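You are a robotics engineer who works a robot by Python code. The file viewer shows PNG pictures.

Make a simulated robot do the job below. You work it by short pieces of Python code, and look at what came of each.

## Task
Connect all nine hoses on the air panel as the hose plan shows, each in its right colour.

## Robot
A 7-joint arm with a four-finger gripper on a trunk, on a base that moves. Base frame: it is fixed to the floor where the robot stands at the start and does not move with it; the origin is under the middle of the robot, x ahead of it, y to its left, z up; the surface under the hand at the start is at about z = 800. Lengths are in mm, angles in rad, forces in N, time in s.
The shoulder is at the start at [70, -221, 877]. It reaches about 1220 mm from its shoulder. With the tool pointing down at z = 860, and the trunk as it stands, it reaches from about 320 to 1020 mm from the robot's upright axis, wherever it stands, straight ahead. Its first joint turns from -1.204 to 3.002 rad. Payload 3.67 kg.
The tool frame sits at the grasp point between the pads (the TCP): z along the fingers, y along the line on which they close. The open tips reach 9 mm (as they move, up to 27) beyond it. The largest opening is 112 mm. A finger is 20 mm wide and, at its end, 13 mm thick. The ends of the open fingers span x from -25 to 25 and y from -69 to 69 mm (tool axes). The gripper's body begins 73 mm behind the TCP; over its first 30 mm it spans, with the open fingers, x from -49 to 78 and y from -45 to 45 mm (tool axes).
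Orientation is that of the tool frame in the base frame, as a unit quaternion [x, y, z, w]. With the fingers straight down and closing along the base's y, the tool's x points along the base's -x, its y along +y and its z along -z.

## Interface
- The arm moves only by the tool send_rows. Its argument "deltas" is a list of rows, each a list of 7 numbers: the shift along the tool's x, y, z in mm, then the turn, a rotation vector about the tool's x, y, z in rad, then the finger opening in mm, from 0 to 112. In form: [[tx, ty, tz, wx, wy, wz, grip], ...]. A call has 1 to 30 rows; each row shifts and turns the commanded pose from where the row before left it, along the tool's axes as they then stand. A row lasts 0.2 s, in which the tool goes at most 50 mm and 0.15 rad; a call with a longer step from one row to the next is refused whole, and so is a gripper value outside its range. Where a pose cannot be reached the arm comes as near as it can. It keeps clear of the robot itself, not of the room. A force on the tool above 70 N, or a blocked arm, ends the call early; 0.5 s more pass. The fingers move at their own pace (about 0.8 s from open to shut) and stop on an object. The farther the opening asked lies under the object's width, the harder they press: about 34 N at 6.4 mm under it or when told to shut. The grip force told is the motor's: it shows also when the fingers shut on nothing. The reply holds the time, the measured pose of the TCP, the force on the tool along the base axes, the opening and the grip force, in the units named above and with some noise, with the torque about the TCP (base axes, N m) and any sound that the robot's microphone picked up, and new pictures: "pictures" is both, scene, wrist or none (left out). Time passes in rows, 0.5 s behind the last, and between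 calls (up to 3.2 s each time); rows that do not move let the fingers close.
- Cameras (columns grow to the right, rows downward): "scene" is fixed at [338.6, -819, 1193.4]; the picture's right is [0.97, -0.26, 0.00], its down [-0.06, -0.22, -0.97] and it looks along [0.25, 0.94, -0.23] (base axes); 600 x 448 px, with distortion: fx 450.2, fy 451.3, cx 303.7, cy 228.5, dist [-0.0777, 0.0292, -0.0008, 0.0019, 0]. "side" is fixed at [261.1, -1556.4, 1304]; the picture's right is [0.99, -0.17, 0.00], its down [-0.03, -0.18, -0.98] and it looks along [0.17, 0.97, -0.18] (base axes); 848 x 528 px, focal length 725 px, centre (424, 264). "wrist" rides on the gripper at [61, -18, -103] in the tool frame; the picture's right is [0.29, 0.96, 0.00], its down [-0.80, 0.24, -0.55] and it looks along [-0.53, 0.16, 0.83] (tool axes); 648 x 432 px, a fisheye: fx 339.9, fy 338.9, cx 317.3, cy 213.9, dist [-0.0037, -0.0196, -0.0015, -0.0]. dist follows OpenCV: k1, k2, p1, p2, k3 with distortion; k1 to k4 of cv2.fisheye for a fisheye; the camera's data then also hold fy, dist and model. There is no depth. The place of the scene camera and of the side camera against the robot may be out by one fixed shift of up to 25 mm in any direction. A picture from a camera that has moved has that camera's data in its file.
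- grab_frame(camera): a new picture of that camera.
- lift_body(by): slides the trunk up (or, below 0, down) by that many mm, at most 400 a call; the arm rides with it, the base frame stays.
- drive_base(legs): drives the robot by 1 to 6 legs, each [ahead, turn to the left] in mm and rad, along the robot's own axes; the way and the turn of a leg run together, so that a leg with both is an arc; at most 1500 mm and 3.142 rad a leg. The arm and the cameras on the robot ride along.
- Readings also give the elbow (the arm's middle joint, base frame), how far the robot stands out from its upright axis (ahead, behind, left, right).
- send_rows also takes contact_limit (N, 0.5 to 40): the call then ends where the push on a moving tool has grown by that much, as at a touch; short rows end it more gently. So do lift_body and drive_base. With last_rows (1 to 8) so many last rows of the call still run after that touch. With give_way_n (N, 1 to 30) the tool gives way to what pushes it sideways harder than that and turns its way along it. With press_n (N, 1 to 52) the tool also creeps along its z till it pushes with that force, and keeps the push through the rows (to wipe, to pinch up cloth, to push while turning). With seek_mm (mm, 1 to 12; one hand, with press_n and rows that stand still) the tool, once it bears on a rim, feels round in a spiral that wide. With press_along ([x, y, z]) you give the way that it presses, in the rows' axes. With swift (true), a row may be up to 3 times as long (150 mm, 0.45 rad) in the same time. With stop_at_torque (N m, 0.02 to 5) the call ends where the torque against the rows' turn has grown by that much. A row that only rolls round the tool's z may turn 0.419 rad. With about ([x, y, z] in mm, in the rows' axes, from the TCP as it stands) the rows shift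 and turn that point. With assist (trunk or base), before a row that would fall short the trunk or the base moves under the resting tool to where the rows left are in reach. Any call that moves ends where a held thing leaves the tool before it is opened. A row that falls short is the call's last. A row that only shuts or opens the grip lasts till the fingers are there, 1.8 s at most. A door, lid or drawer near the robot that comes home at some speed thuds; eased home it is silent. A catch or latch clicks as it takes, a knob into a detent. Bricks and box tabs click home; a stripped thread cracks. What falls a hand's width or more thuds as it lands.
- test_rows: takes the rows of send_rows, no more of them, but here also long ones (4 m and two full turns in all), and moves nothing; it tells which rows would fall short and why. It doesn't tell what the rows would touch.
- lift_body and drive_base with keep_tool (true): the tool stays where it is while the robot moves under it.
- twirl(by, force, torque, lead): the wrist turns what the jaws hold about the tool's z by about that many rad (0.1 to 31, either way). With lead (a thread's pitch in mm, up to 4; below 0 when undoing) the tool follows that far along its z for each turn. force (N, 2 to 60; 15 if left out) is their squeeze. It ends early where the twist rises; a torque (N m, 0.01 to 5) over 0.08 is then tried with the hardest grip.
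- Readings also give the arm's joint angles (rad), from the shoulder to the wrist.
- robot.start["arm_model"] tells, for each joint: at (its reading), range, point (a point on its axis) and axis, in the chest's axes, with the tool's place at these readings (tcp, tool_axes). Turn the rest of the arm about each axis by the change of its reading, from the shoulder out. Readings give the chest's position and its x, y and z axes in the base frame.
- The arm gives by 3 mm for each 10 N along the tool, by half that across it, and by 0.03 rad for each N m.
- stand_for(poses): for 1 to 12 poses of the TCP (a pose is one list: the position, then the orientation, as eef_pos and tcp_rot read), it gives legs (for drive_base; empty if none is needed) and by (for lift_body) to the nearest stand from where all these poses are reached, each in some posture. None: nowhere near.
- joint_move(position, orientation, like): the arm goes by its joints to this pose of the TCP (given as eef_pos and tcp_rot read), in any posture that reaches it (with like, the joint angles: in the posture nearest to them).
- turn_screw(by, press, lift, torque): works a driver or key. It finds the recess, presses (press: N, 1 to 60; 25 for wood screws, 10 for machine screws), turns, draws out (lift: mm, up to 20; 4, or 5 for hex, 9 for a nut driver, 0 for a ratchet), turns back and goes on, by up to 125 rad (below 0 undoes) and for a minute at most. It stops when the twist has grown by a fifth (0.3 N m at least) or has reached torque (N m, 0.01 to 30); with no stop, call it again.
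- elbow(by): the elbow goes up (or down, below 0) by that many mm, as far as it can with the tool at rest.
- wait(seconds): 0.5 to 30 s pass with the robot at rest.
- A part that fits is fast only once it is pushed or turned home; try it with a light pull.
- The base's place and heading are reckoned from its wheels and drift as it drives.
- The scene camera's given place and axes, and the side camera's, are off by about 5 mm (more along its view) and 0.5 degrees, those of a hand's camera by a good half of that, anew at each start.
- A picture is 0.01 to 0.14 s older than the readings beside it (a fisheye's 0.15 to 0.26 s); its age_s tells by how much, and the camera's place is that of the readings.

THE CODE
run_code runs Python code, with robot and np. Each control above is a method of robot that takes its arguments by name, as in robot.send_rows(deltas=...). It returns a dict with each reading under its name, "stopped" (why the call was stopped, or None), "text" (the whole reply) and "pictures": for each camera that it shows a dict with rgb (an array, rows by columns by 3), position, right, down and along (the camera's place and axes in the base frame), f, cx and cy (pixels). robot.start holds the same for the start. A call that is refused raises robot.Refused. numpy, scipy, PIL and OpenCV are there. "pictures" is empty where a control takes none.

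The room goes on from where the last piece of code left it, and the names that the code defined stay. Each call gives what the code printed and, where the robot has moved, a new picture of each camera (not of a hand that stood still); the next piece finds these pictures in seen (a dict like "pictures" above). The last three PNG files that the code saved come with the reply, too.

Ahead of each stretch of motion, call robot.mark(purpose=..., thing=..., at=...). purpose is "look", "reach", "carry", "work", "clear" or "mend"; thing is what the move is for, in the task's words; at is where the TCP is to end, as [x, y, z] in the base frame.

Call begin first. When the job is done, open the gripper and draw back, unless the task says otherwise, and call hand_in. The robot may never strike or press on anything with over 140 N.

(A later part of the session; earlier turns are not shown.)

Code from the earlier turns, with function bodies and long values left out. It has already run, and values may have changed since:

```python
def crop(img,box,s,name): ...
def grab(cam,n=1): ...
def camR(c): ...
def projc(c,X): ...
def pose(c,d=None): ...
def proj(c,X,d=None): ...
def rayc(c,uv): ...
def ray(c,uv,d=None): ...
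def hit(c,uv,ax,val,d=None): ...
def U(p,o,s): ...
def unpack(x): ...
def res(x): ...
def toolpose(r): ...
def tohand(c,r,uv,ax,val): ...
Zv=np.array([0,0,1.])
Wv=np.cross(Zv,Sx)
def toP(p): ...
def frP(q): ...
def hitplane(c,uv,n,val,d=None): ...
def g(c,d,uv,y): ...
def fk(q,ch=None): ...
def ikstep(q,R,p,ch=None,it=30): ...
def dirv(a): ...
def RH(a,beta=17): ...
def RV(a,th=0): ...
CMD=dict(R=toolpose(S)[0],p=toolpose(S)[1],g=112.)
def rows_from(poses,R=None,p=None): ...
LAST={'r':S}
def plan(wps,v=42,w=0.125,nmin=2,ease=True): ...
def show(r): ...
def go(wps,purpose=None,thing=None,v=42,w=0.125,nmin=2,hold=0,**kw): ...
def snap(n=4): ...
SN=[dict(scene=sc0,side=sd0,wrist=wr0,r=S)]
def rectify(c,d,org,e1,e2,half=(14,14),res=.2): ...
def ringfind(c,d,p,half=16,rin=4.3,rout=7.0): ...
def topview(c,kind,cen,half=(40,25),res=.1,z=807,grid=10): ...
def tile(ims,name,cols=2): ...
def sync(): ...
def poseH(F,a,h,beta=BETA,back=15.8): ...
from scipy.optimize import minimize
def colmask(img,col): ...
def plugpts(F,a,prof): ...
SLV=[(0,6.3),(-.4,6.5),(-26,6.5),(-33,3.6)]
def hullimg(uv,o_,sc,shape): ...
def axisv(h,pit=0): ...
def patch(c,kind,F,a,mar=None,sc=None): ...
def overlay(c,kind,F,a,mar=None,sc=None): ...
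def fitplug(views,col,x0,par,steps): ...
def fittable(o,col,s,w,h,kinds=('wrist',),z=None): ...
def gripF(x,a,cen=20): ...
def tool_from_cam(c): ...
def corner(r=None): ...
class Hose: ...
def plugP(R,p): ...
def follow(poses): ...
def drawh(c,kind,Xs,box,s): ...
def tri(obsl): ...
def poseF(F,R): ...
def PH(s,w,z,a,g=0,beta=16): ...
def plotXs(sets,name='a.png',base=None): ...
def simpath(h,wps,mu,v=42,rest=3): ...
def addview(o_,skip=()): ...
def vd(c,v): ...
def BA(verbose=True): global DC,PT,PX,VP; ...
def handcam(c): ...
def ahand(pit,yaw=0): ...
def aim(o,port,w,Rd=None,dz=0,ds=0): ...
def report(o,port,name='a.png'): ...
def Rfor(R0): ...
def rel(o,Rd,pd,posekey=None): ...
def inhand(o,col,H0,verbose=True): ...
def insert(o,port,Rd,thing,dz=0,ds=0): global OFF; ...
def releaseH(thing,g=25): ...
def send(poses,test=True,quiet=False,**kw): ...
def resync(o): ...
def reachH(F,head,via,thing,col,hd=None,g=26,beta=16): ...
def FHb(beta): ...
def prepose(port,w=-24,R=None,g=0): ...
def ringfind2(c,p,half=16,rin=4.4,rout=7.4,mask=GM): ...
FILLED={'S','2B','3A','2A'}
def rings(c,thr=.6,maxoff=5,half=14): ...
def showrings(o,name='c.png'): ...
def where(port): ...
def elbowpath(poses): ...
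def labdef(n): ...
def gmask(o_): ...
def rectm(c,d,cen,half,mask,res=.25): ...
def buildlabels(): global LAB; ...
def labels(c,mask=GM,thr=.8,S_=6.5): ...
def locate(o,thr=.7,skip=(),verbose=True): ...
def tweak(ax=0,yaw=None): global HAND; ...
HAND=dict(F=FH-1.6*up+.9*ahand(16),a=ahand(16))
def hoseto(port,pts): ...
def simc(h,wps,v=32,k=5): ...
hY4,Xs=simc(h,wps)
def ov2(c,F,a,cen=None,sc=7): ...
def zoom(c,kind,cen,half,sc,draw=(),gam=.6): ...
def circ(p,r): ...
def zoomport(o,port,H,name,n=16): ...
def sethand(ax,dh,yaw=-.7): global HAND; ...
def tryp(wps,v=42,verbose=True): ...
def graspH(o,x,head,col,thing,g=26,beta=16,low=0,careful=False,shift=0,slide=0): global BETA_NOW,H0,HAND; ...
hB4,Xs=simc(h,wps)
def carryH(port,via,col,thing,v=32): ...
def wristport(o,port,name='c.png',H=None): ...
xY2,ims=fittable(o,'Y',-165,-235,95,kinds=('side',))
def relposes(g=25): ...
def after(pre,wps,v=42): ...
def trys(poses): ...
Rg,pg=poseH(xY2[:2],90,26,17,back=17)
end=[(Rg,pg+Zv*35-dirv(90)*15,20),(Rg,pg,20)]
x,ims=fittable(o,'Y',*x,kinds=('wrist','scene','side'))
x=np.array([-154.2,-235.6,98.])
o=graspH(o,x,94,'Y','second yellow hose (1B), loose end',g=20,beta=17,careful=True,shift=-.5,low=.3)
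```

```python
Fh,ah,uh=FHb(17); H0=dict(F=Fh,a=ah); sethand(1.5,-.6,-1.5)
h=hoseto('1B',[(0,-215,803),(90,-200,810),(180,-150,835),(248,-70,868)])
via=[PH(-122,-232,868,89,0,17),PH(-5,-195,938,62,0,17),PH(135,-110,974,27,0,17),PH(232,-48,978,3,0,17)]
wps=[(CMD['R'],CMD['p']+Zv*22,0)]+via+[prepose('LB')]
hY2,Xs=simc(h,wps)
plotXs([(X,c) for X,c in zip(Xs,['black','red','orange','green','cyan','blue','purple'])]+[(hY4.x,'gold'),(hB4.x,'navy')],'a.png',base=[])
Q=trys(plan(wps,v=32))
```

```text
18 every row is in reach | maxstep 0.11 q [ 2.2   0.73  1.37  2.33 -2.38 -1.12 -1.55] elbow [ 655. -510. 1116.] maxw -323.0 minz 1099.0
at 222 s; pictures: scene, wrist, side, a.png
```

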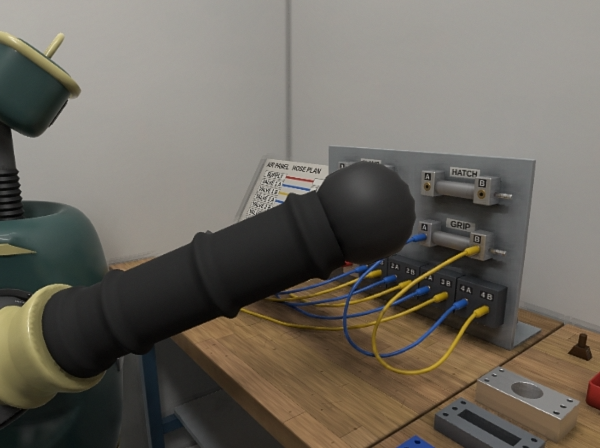

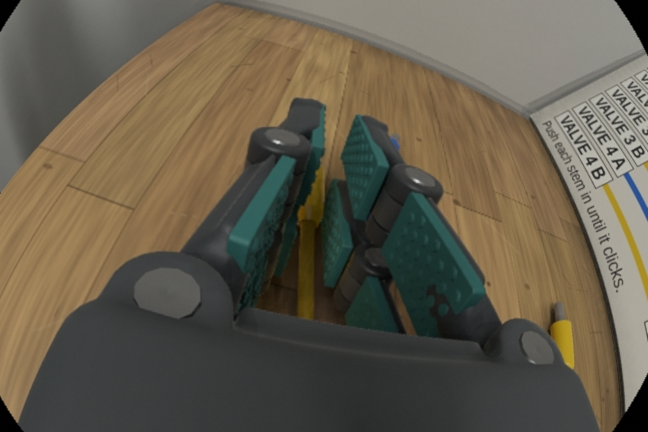

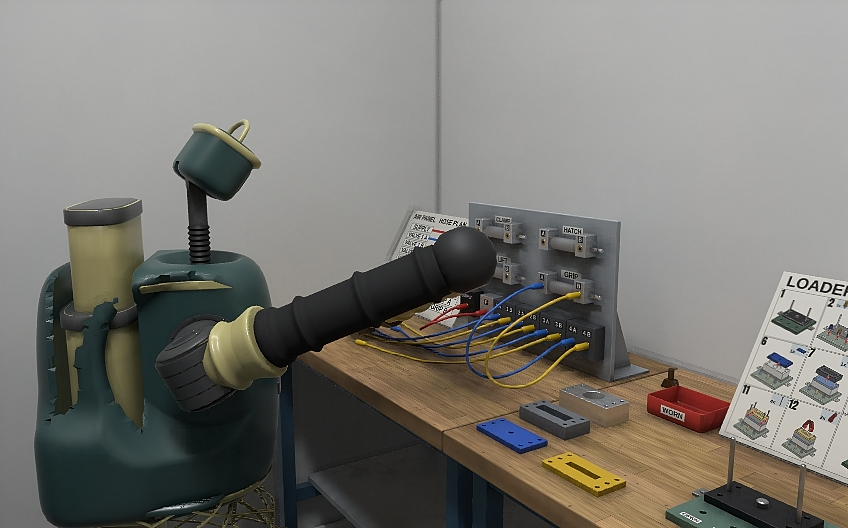

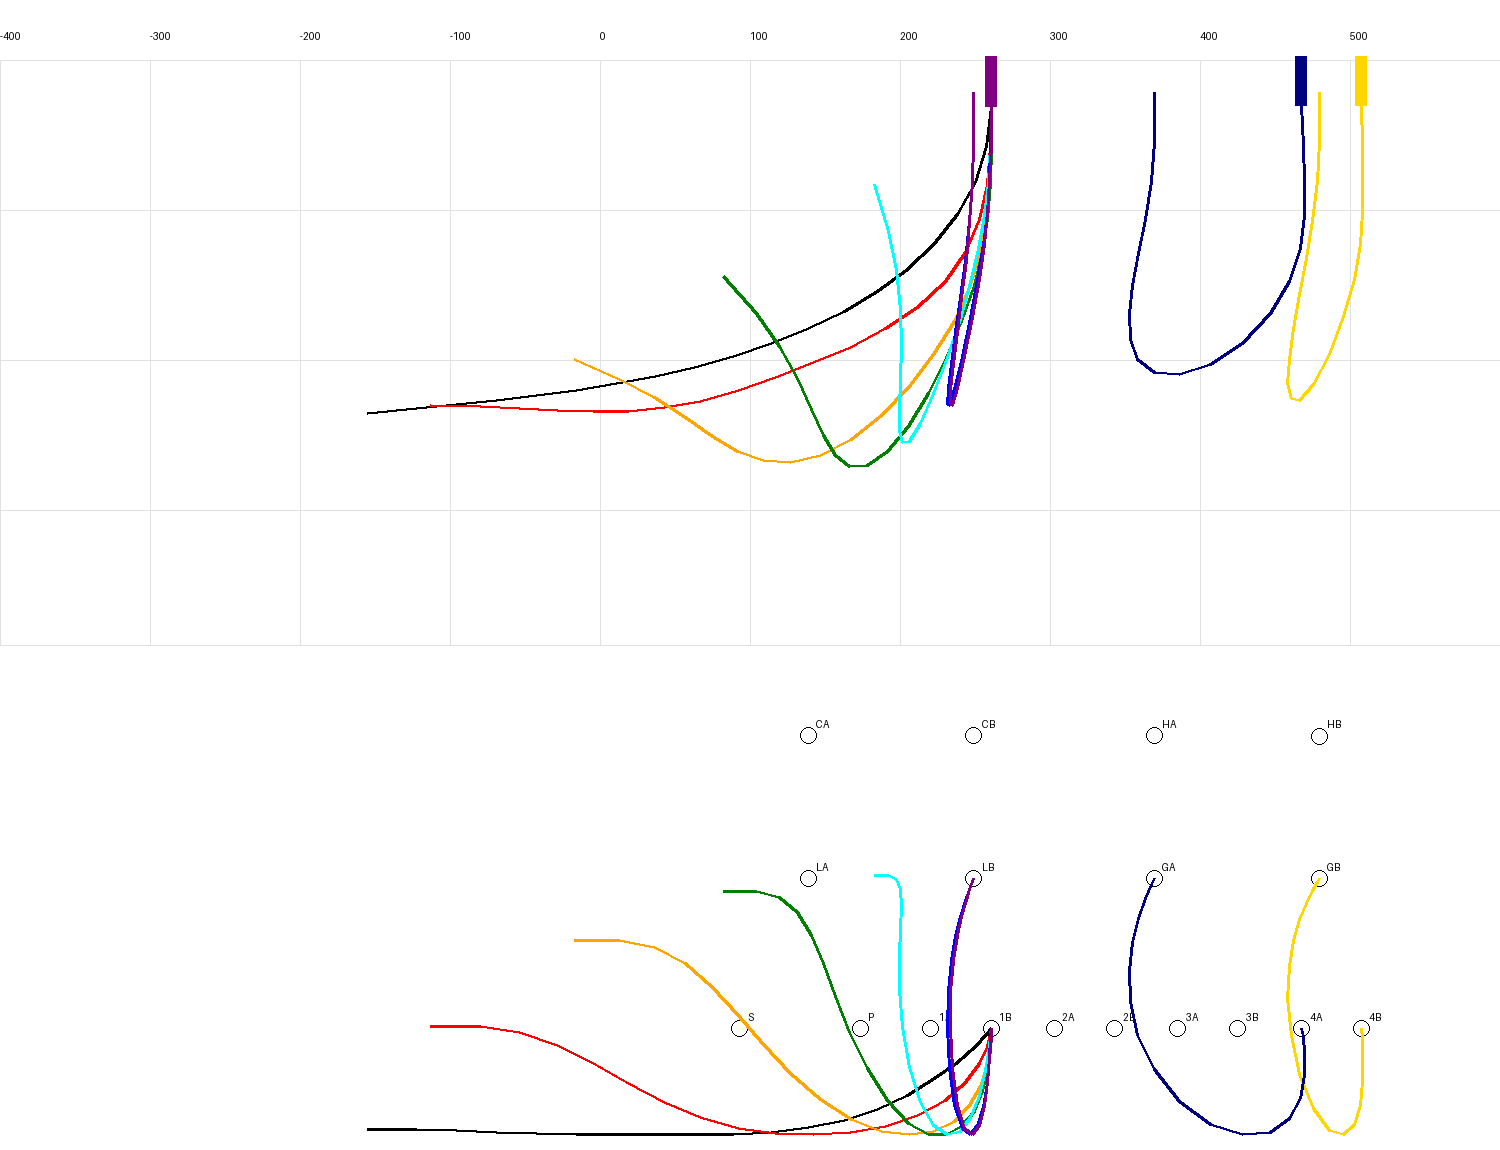

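```python
via=[PH(-125,-225,885,88,0,17),PH(-15,-180,960,62,0,17),PH(130,-105,985,27,0,17),PH(232,-48,979,3,0,17)]
o=carryH('LB',via,'Y','second yellow hose (1B), loose end to LIFT B'); wristport(o,'LB','d.png')
```

```text
P [247.97 -59.27 998.8 ] err [-0.77  0.09 -1.26] rot mrad [-6. 11. -2.] F [-0.05  0.13 -1.2 ] gap 13.3 33.7 | q [ 2.26  0.72  1.3   2.33 -2.38 -1.08 -1.51] stopped: None
   > joints allow a turn about the tool's z of: [5.411, -2.443]
locate rings ['HA', 'LA', 'LB'] labels ['HA', 'LA', 'LB', 'GA', 'GB', 'S', 'P', '3B'] off [ 0.58  0.93 -0.1 ] [-0.97  2.01  1.08] cost 4.6
plug-port [ -2.6  -24.09  -3.08] axis deg [-0.11 -0.55]
at 233 s; pictures: scene, wrist, side, c.png, a.png, d.png
```

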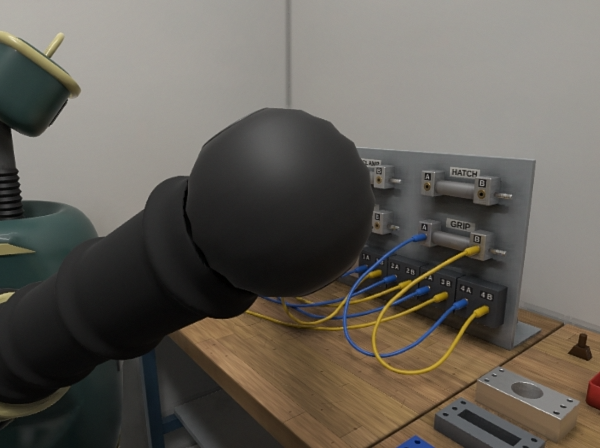

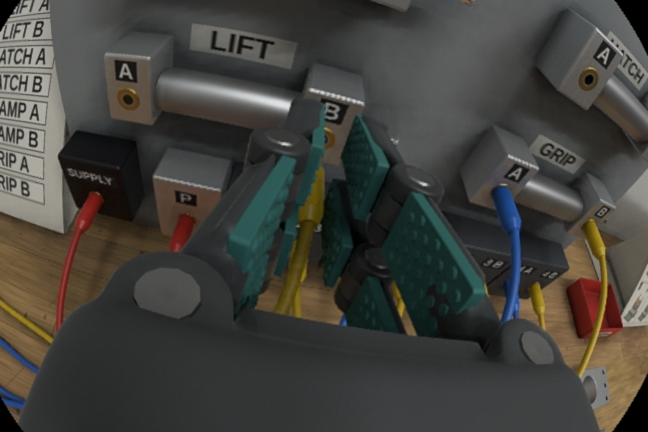

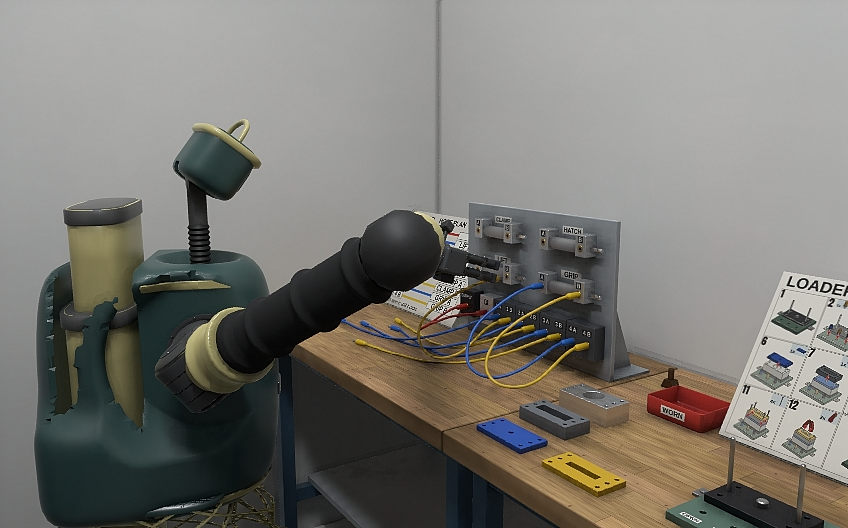

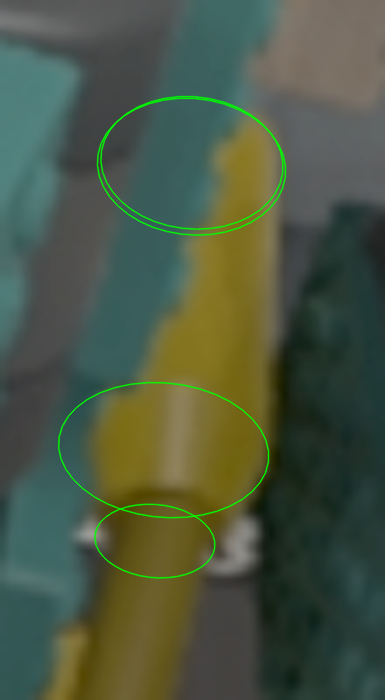

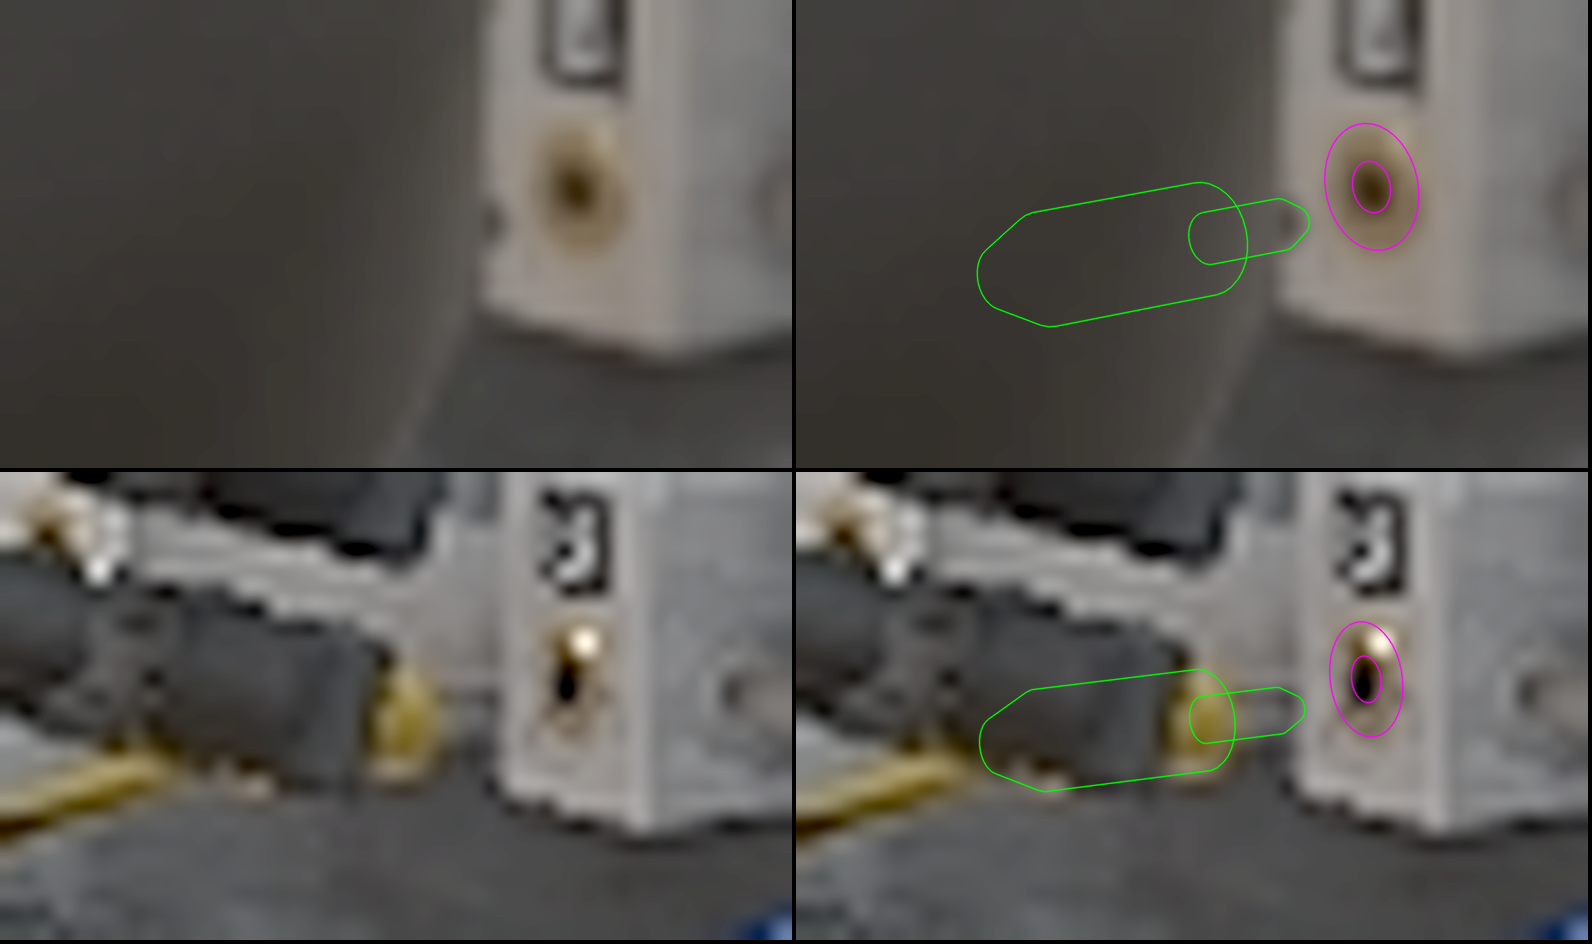

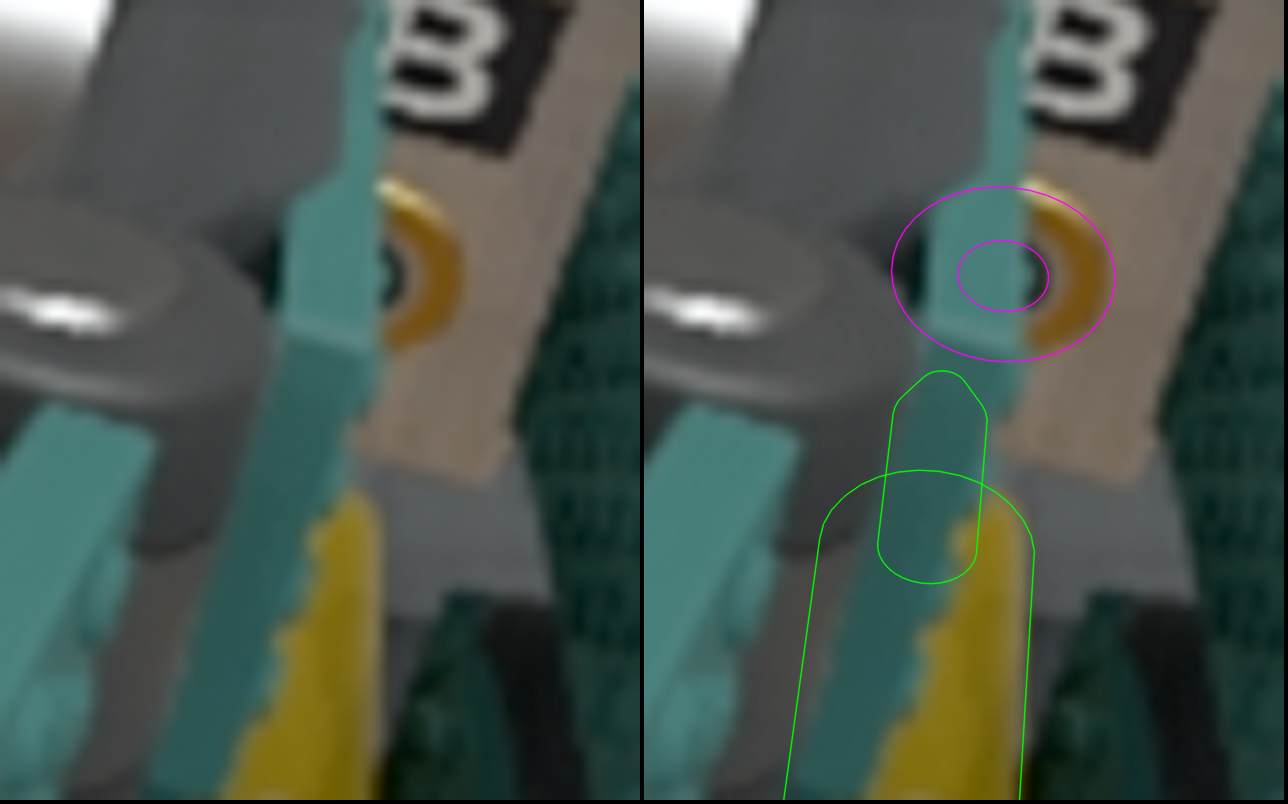

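```python
sethand(1.5,-.7,-1.8)
resync(o); ok=insert(o,'LB',Rfor(RH(0,17)),'second yellow hose into LIFT B',dz=0); print(ok)
o=snap(8)
topview(o['side'],'side',(0,-190),(330,170),.45,804,50).save('a.png')
```

```text
P [ 249.95  -45.88 1000.6 ] err [ 1.3  -3.53  0.44] rot mrad [ 1. -8. -7.] F [ 1.16 -4.95 -2.1 ] gap 13.3 33.7 | q [ 2.25  0.7   1.3   2.29 -2.39 -1.09 -1.52] stopped: None
   > joints allow a turn about the tool's z of: [5.411, -2.443]
  at [ 0.53 -9.89 -0.48]
P [ 248.98  -35.37 1001.3 ] err [ 0.32 -8.01  1.14] rot mrad [-4. -7. -4.] F [ -0.88 -15.92   0.3 ] gap 13.3 34.1 | q [ 2.25  0.68  1.29  2.27 -2.38 -1.07 -1.53] stopped: None
   > joints allow a turn about the tool's z of: [5.411, -2.618]
   > heard: snap
  at [-0.11  0.04 -0.38]
True
at 237 s; pictures: scene, wrist, side, a.png
```

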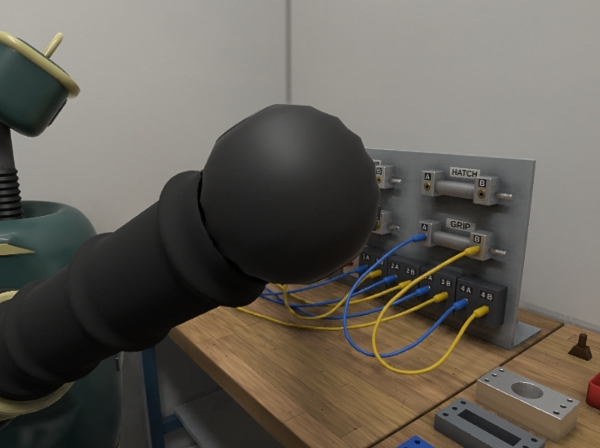

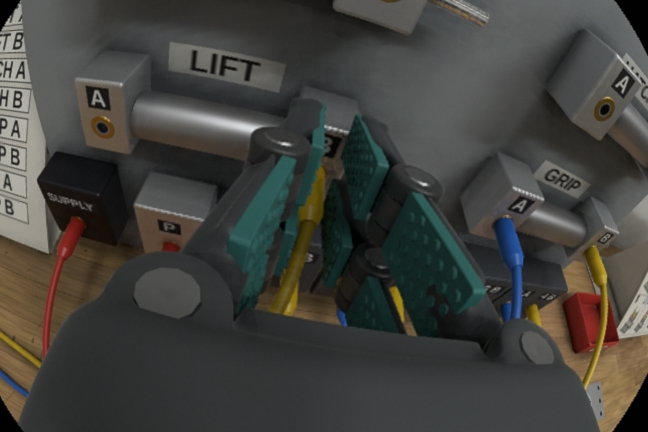

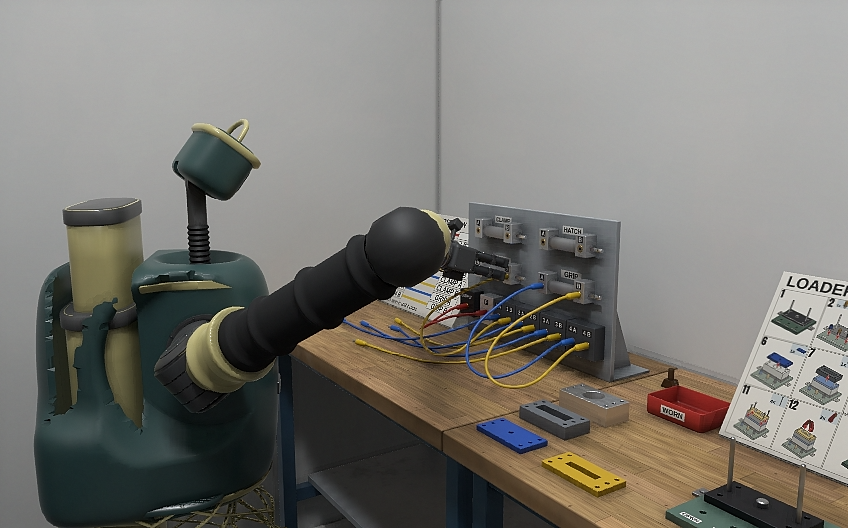

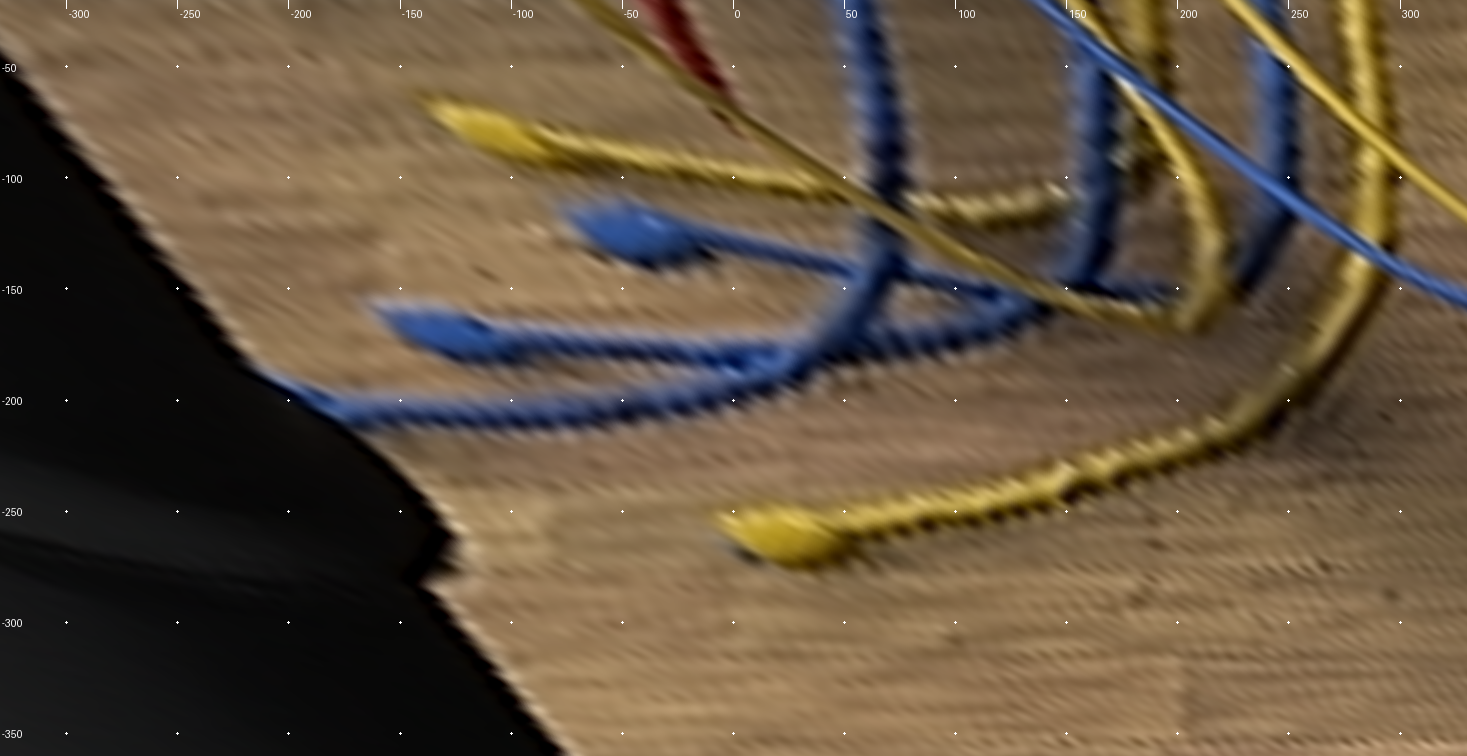

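```python
FILLED.add('LB')
op=[s_ for s_ in SN if abs(s_['r']['clock']-196)<1.2][0]
xB3,ims=fittable(op,'B',-195,-200,65,kinds=('wrist','scene','side')); tile(ims,'a.png',3)
Rg,pg=poseH(xB3[:2],68,26,17,back=17); end=[(Rg,pg+Zv*35-dirv(68)*15,24),(Rg,pg,24)]
viaB3=[PH(140,-75,1008,18,25,17),PH(-50,-150,940,48,24,17)]
Q=trys(after(relposes(),viaB3+end))
```

```text
plug [-194.7  -199.62   79.76]
18 every row is in reach | maxstep 0.08 q [ 1.84  0.24  1.49  2.37 -2.72 -0.5  -1.69] elbow [ 505. -274. 1013.] maxw -274.0 minz 1013.0
at 237 s; pictures: scene, wrist, side, a.png
```

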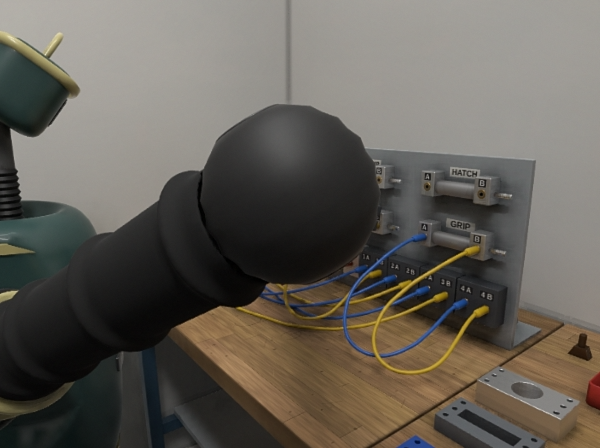

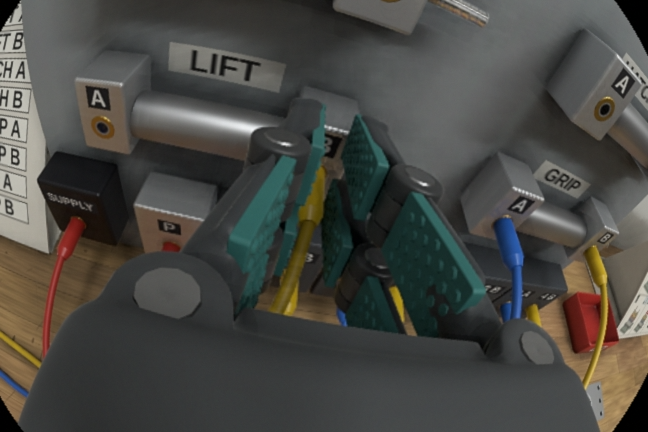

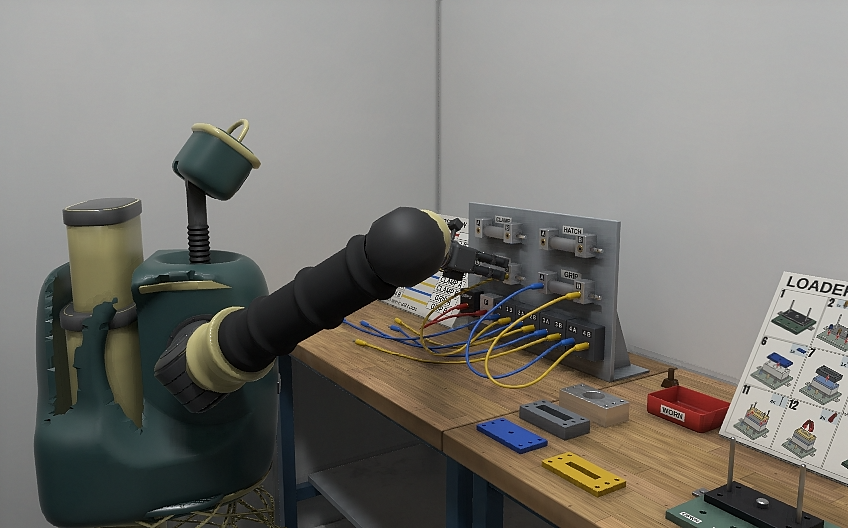

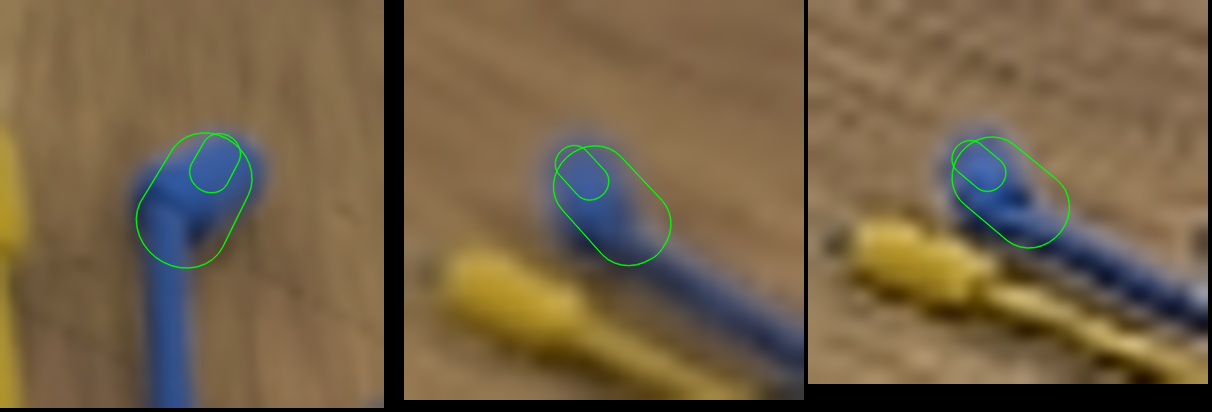

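```python
def fit5(views,col,x0,steps=(3,3,2,6,5),mar=None):
    par=lambda x:(frP(x[:3]),axisv(x[3],x[4])); x0=np.array(x0,float); steps=np.array(steps,float)
    F,a=par(x0); D=[]
    for c,kind in views:
        im,lo,sc=patch(c,kind,F,a); m,occ=colmask(im,col); D.append((c,kind,lo,sc,m,1-occ*(m<.3)))
    def cost(x):
        F,a=par(x0+x*steps); t=0
        for c,kind,lo,sc,m,wt in D:
            M=hullimg(proj(c,plugpts(F,a,SLV),DC[kind]),lo,sc,m.shape); t+=(M*(1-2*m)*wt).sum()/sc**2
        return t
    x=np.zeros(5)
    for k in (1,.6,.3): x=minimize(cost,x,method='Nelder-Mead',options=dict(initial_simplex=x+np.vstack([np.zeros(5),np.eye(5)*k]),xatol=.02,fatol=.05)).x
    x=x0+x*steps; print('fit5',x); return x,[overlay(c,k,*par(x)) for c,k in views]
print([(i,s_['r']['clock']) for i,s_ in enumerate(SN)][-22:])
ims=[]
for t_ in (179,181,196,198,219,222):
    s_=min(SN,key=lambda s_:abs(s_['r']['clock']-t_)); ims.append(zoom(s_['wrist'],'wrist',frP([-190,-200,808]),(22,22) if t_<200 else (44,44),12 if t_<200 else 6,gam=.8))
tile(ims,'a.png',3)
```

```text
[(39, 133.0), (40, 137.1), (41, 146.3), (42, 148.2), (43, 152.3), (44, 162.1), (45, 164.1), (46, 169.4), (47, 173.4), (48, 173.4), (49, 178.8), (50, 181.4), (51, 185.7), (52, 190.2), (53, 196.0), (54, 198.3), (55, 202.3), (56, 213.6), (57, 219.0), (58, 221.5), (59, 225.6), (60, 236.9)]
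at 237 s; pictures: a.png
```

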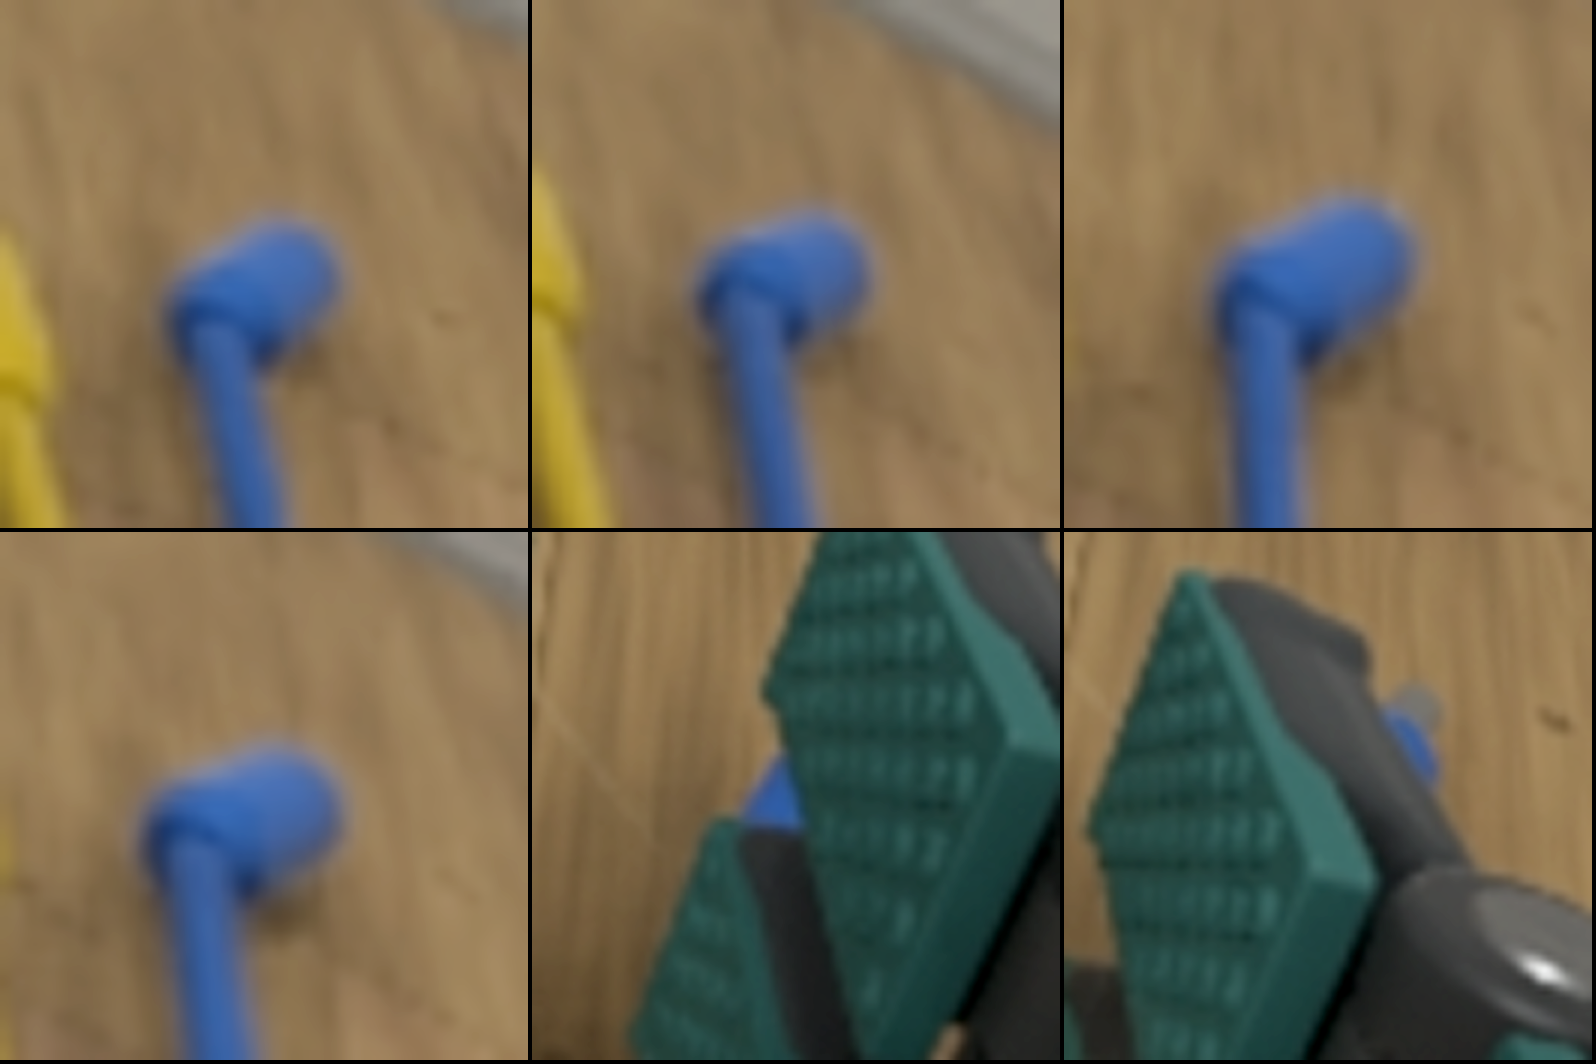

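```python
views=[(SN[49]['wrist'],'wrist'),(SN[53]['wrist'],'wrist'),(SN[54]['wrist'],'wrist'),(SN[53]['scene'],'scene'),(SN[53]['side'],'side'),(SN[56]['side'],'side')]
x5,ims=fit5(views,'B',[-205,-195,807,72,-8])
tile(ims+[overlay(SN[58]['wrist'],'wrist',frP(x5[:3]),axisv(x5[3],x5[4])),overlay(SN[57]['wrist'],'wrist',frP(x5[:3]),axisv(x5[3],x5[4]))],'a.png',4)
```

```text
fit5 [-203.78 -195.92  802.11   71.3    -1.19]
at 237 s; pictures: a.png
```

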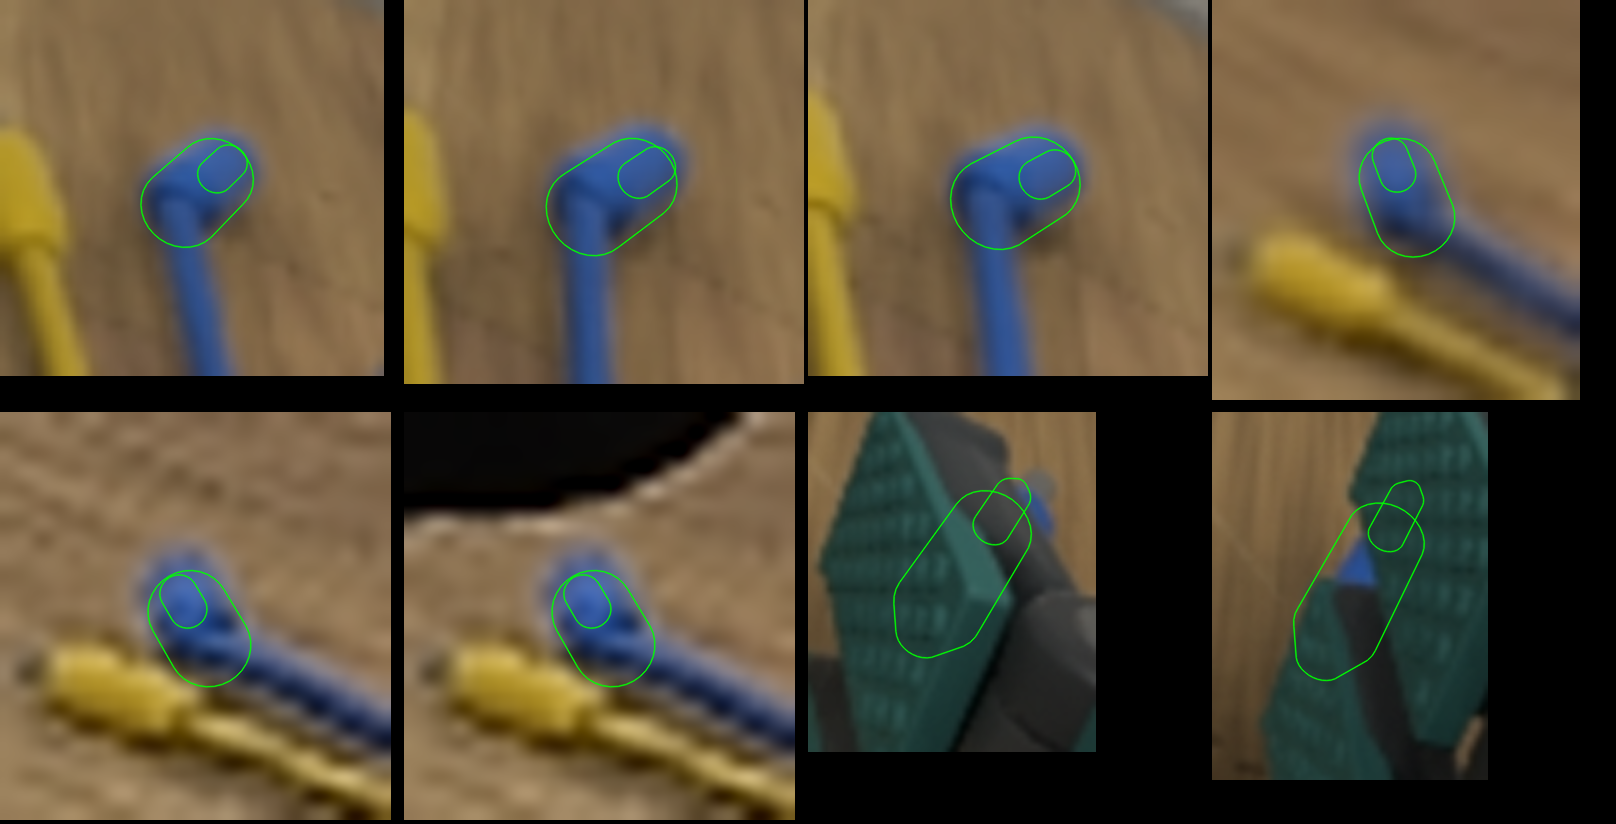

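```python
Rg,pg=poseH((-203,-194),72,26,17,back=17); end=[(Rg,pg+Zv*35-dirv(72)*15,24),(Rg,pg,24)]
viaB3=[PH(140,-75,1008,18,25,14),PH(-50,-150,940,50,24,17)]
Q=trys(after(relposes(),viaB3+end))
viaB3=[PH(140,-75,1008,18,25,19),PH(-50,-150,940,50,24,21)]
Q=trys(after(relposes(),viaB3+end))
viaB3=[PH(140,-75,1008,18,25,17),PH(-50,-150,940,50,24,17)]
Q=trys(after(relposes(),viaB3+end))
print(toP(fk(Q[-1])[2][[1,3,5]]))
```

```text
18 every row is in reach | maxstep 0.08 q [ 1.86  0.23  1.47  2.32 -2.7  -0.39 -1.73] elbow [ 502. -274. 1018.] maxw -274.0 minz 1018.0
18 every row is in reach | maxstep 0.09 q [ 1.81  0.24  1.5   2.32 -2.61 -0.41 -1.84] elbow [ 506. -269.  996.] maxw -269.0 minz 996.0
18 every row is in reach | maxstep 0.08 q [ 1.84  0.24  1.48  2.32 -2.68 -0.4  -1.76] elbow [ 503. -273. 1012.] maxw -273.0 minz 1012.0
[[ 230.25 -695.9   877.61]
 [ 503.04 -272.55 1012.23]
 [  30.03 -276.18  922.98]]
at 237 s; pictures: scene, wrist, side
```

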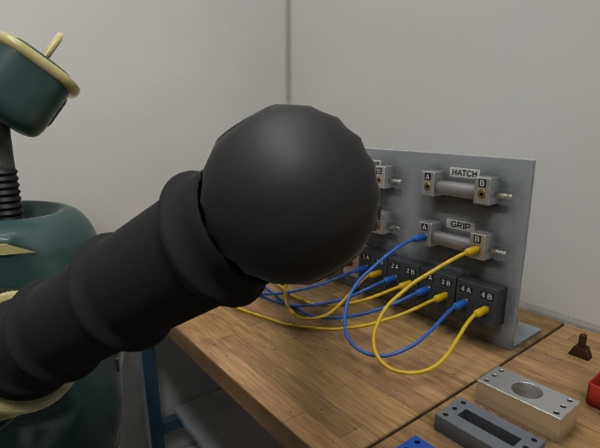

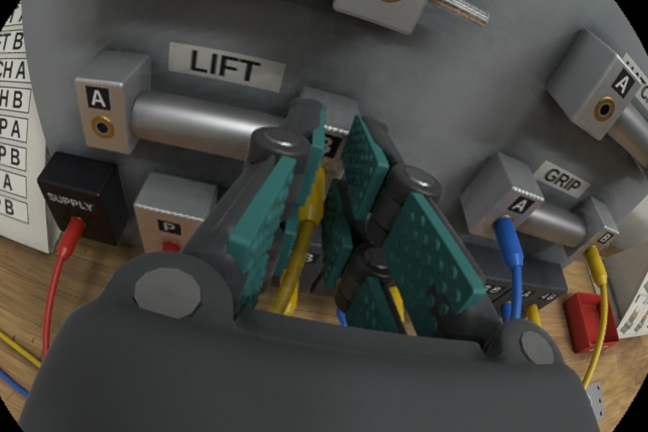

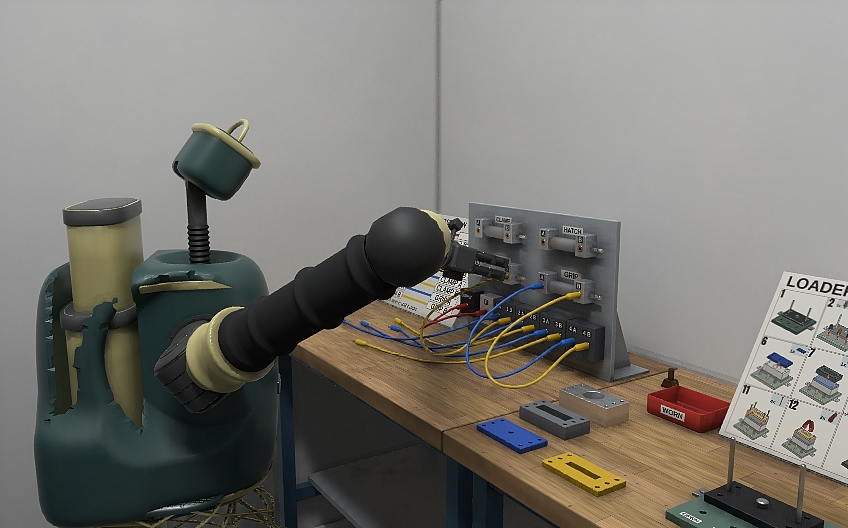

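```python
releaseH('second yellow hose')
o,x=reachH((-203,-194),72,[PH(140,-75,1008,18,25,15),PH(-50,-150,940,50,24,17)],'third blue hose (1A), loose end','B',hd=68,g=24,beta=17)
x5,ims=fit5([(o['wrist'],'wrist')]+views[3:],'B',[x[0],x[1],806.7,x[2],0]); tile(ims+[overlay(o['wrist'],'wrist',frP([x[0],x[1],806.7]),axisv(x[2]))],'d.png',5)
topview(o['wrist'],'wrist',(-190,-195),(85,45),.11,805).save('e.png')
```

```text
P [-168.75 -202.36  854.7 ] err [ 0.94  2.46 -3.16] rot mrad [  8. -10.  -8.] F [ 0.1  0.5 -0.7] gap 24.7 0.2 | q [ 1.8   0.24  1.5   2.31 -2.58 -0.41 -1.9 ] stopped: None
   > joints allow a turn about the tool's z of: [4.538, -1.396]
plug [-198.57 -197.49   77.88]
fit5 [-200.86 -193.52  802.61   70.72    3.  ]
at 242 s; pictures: scene, wrist, side, b.png, d.png, e.png
```

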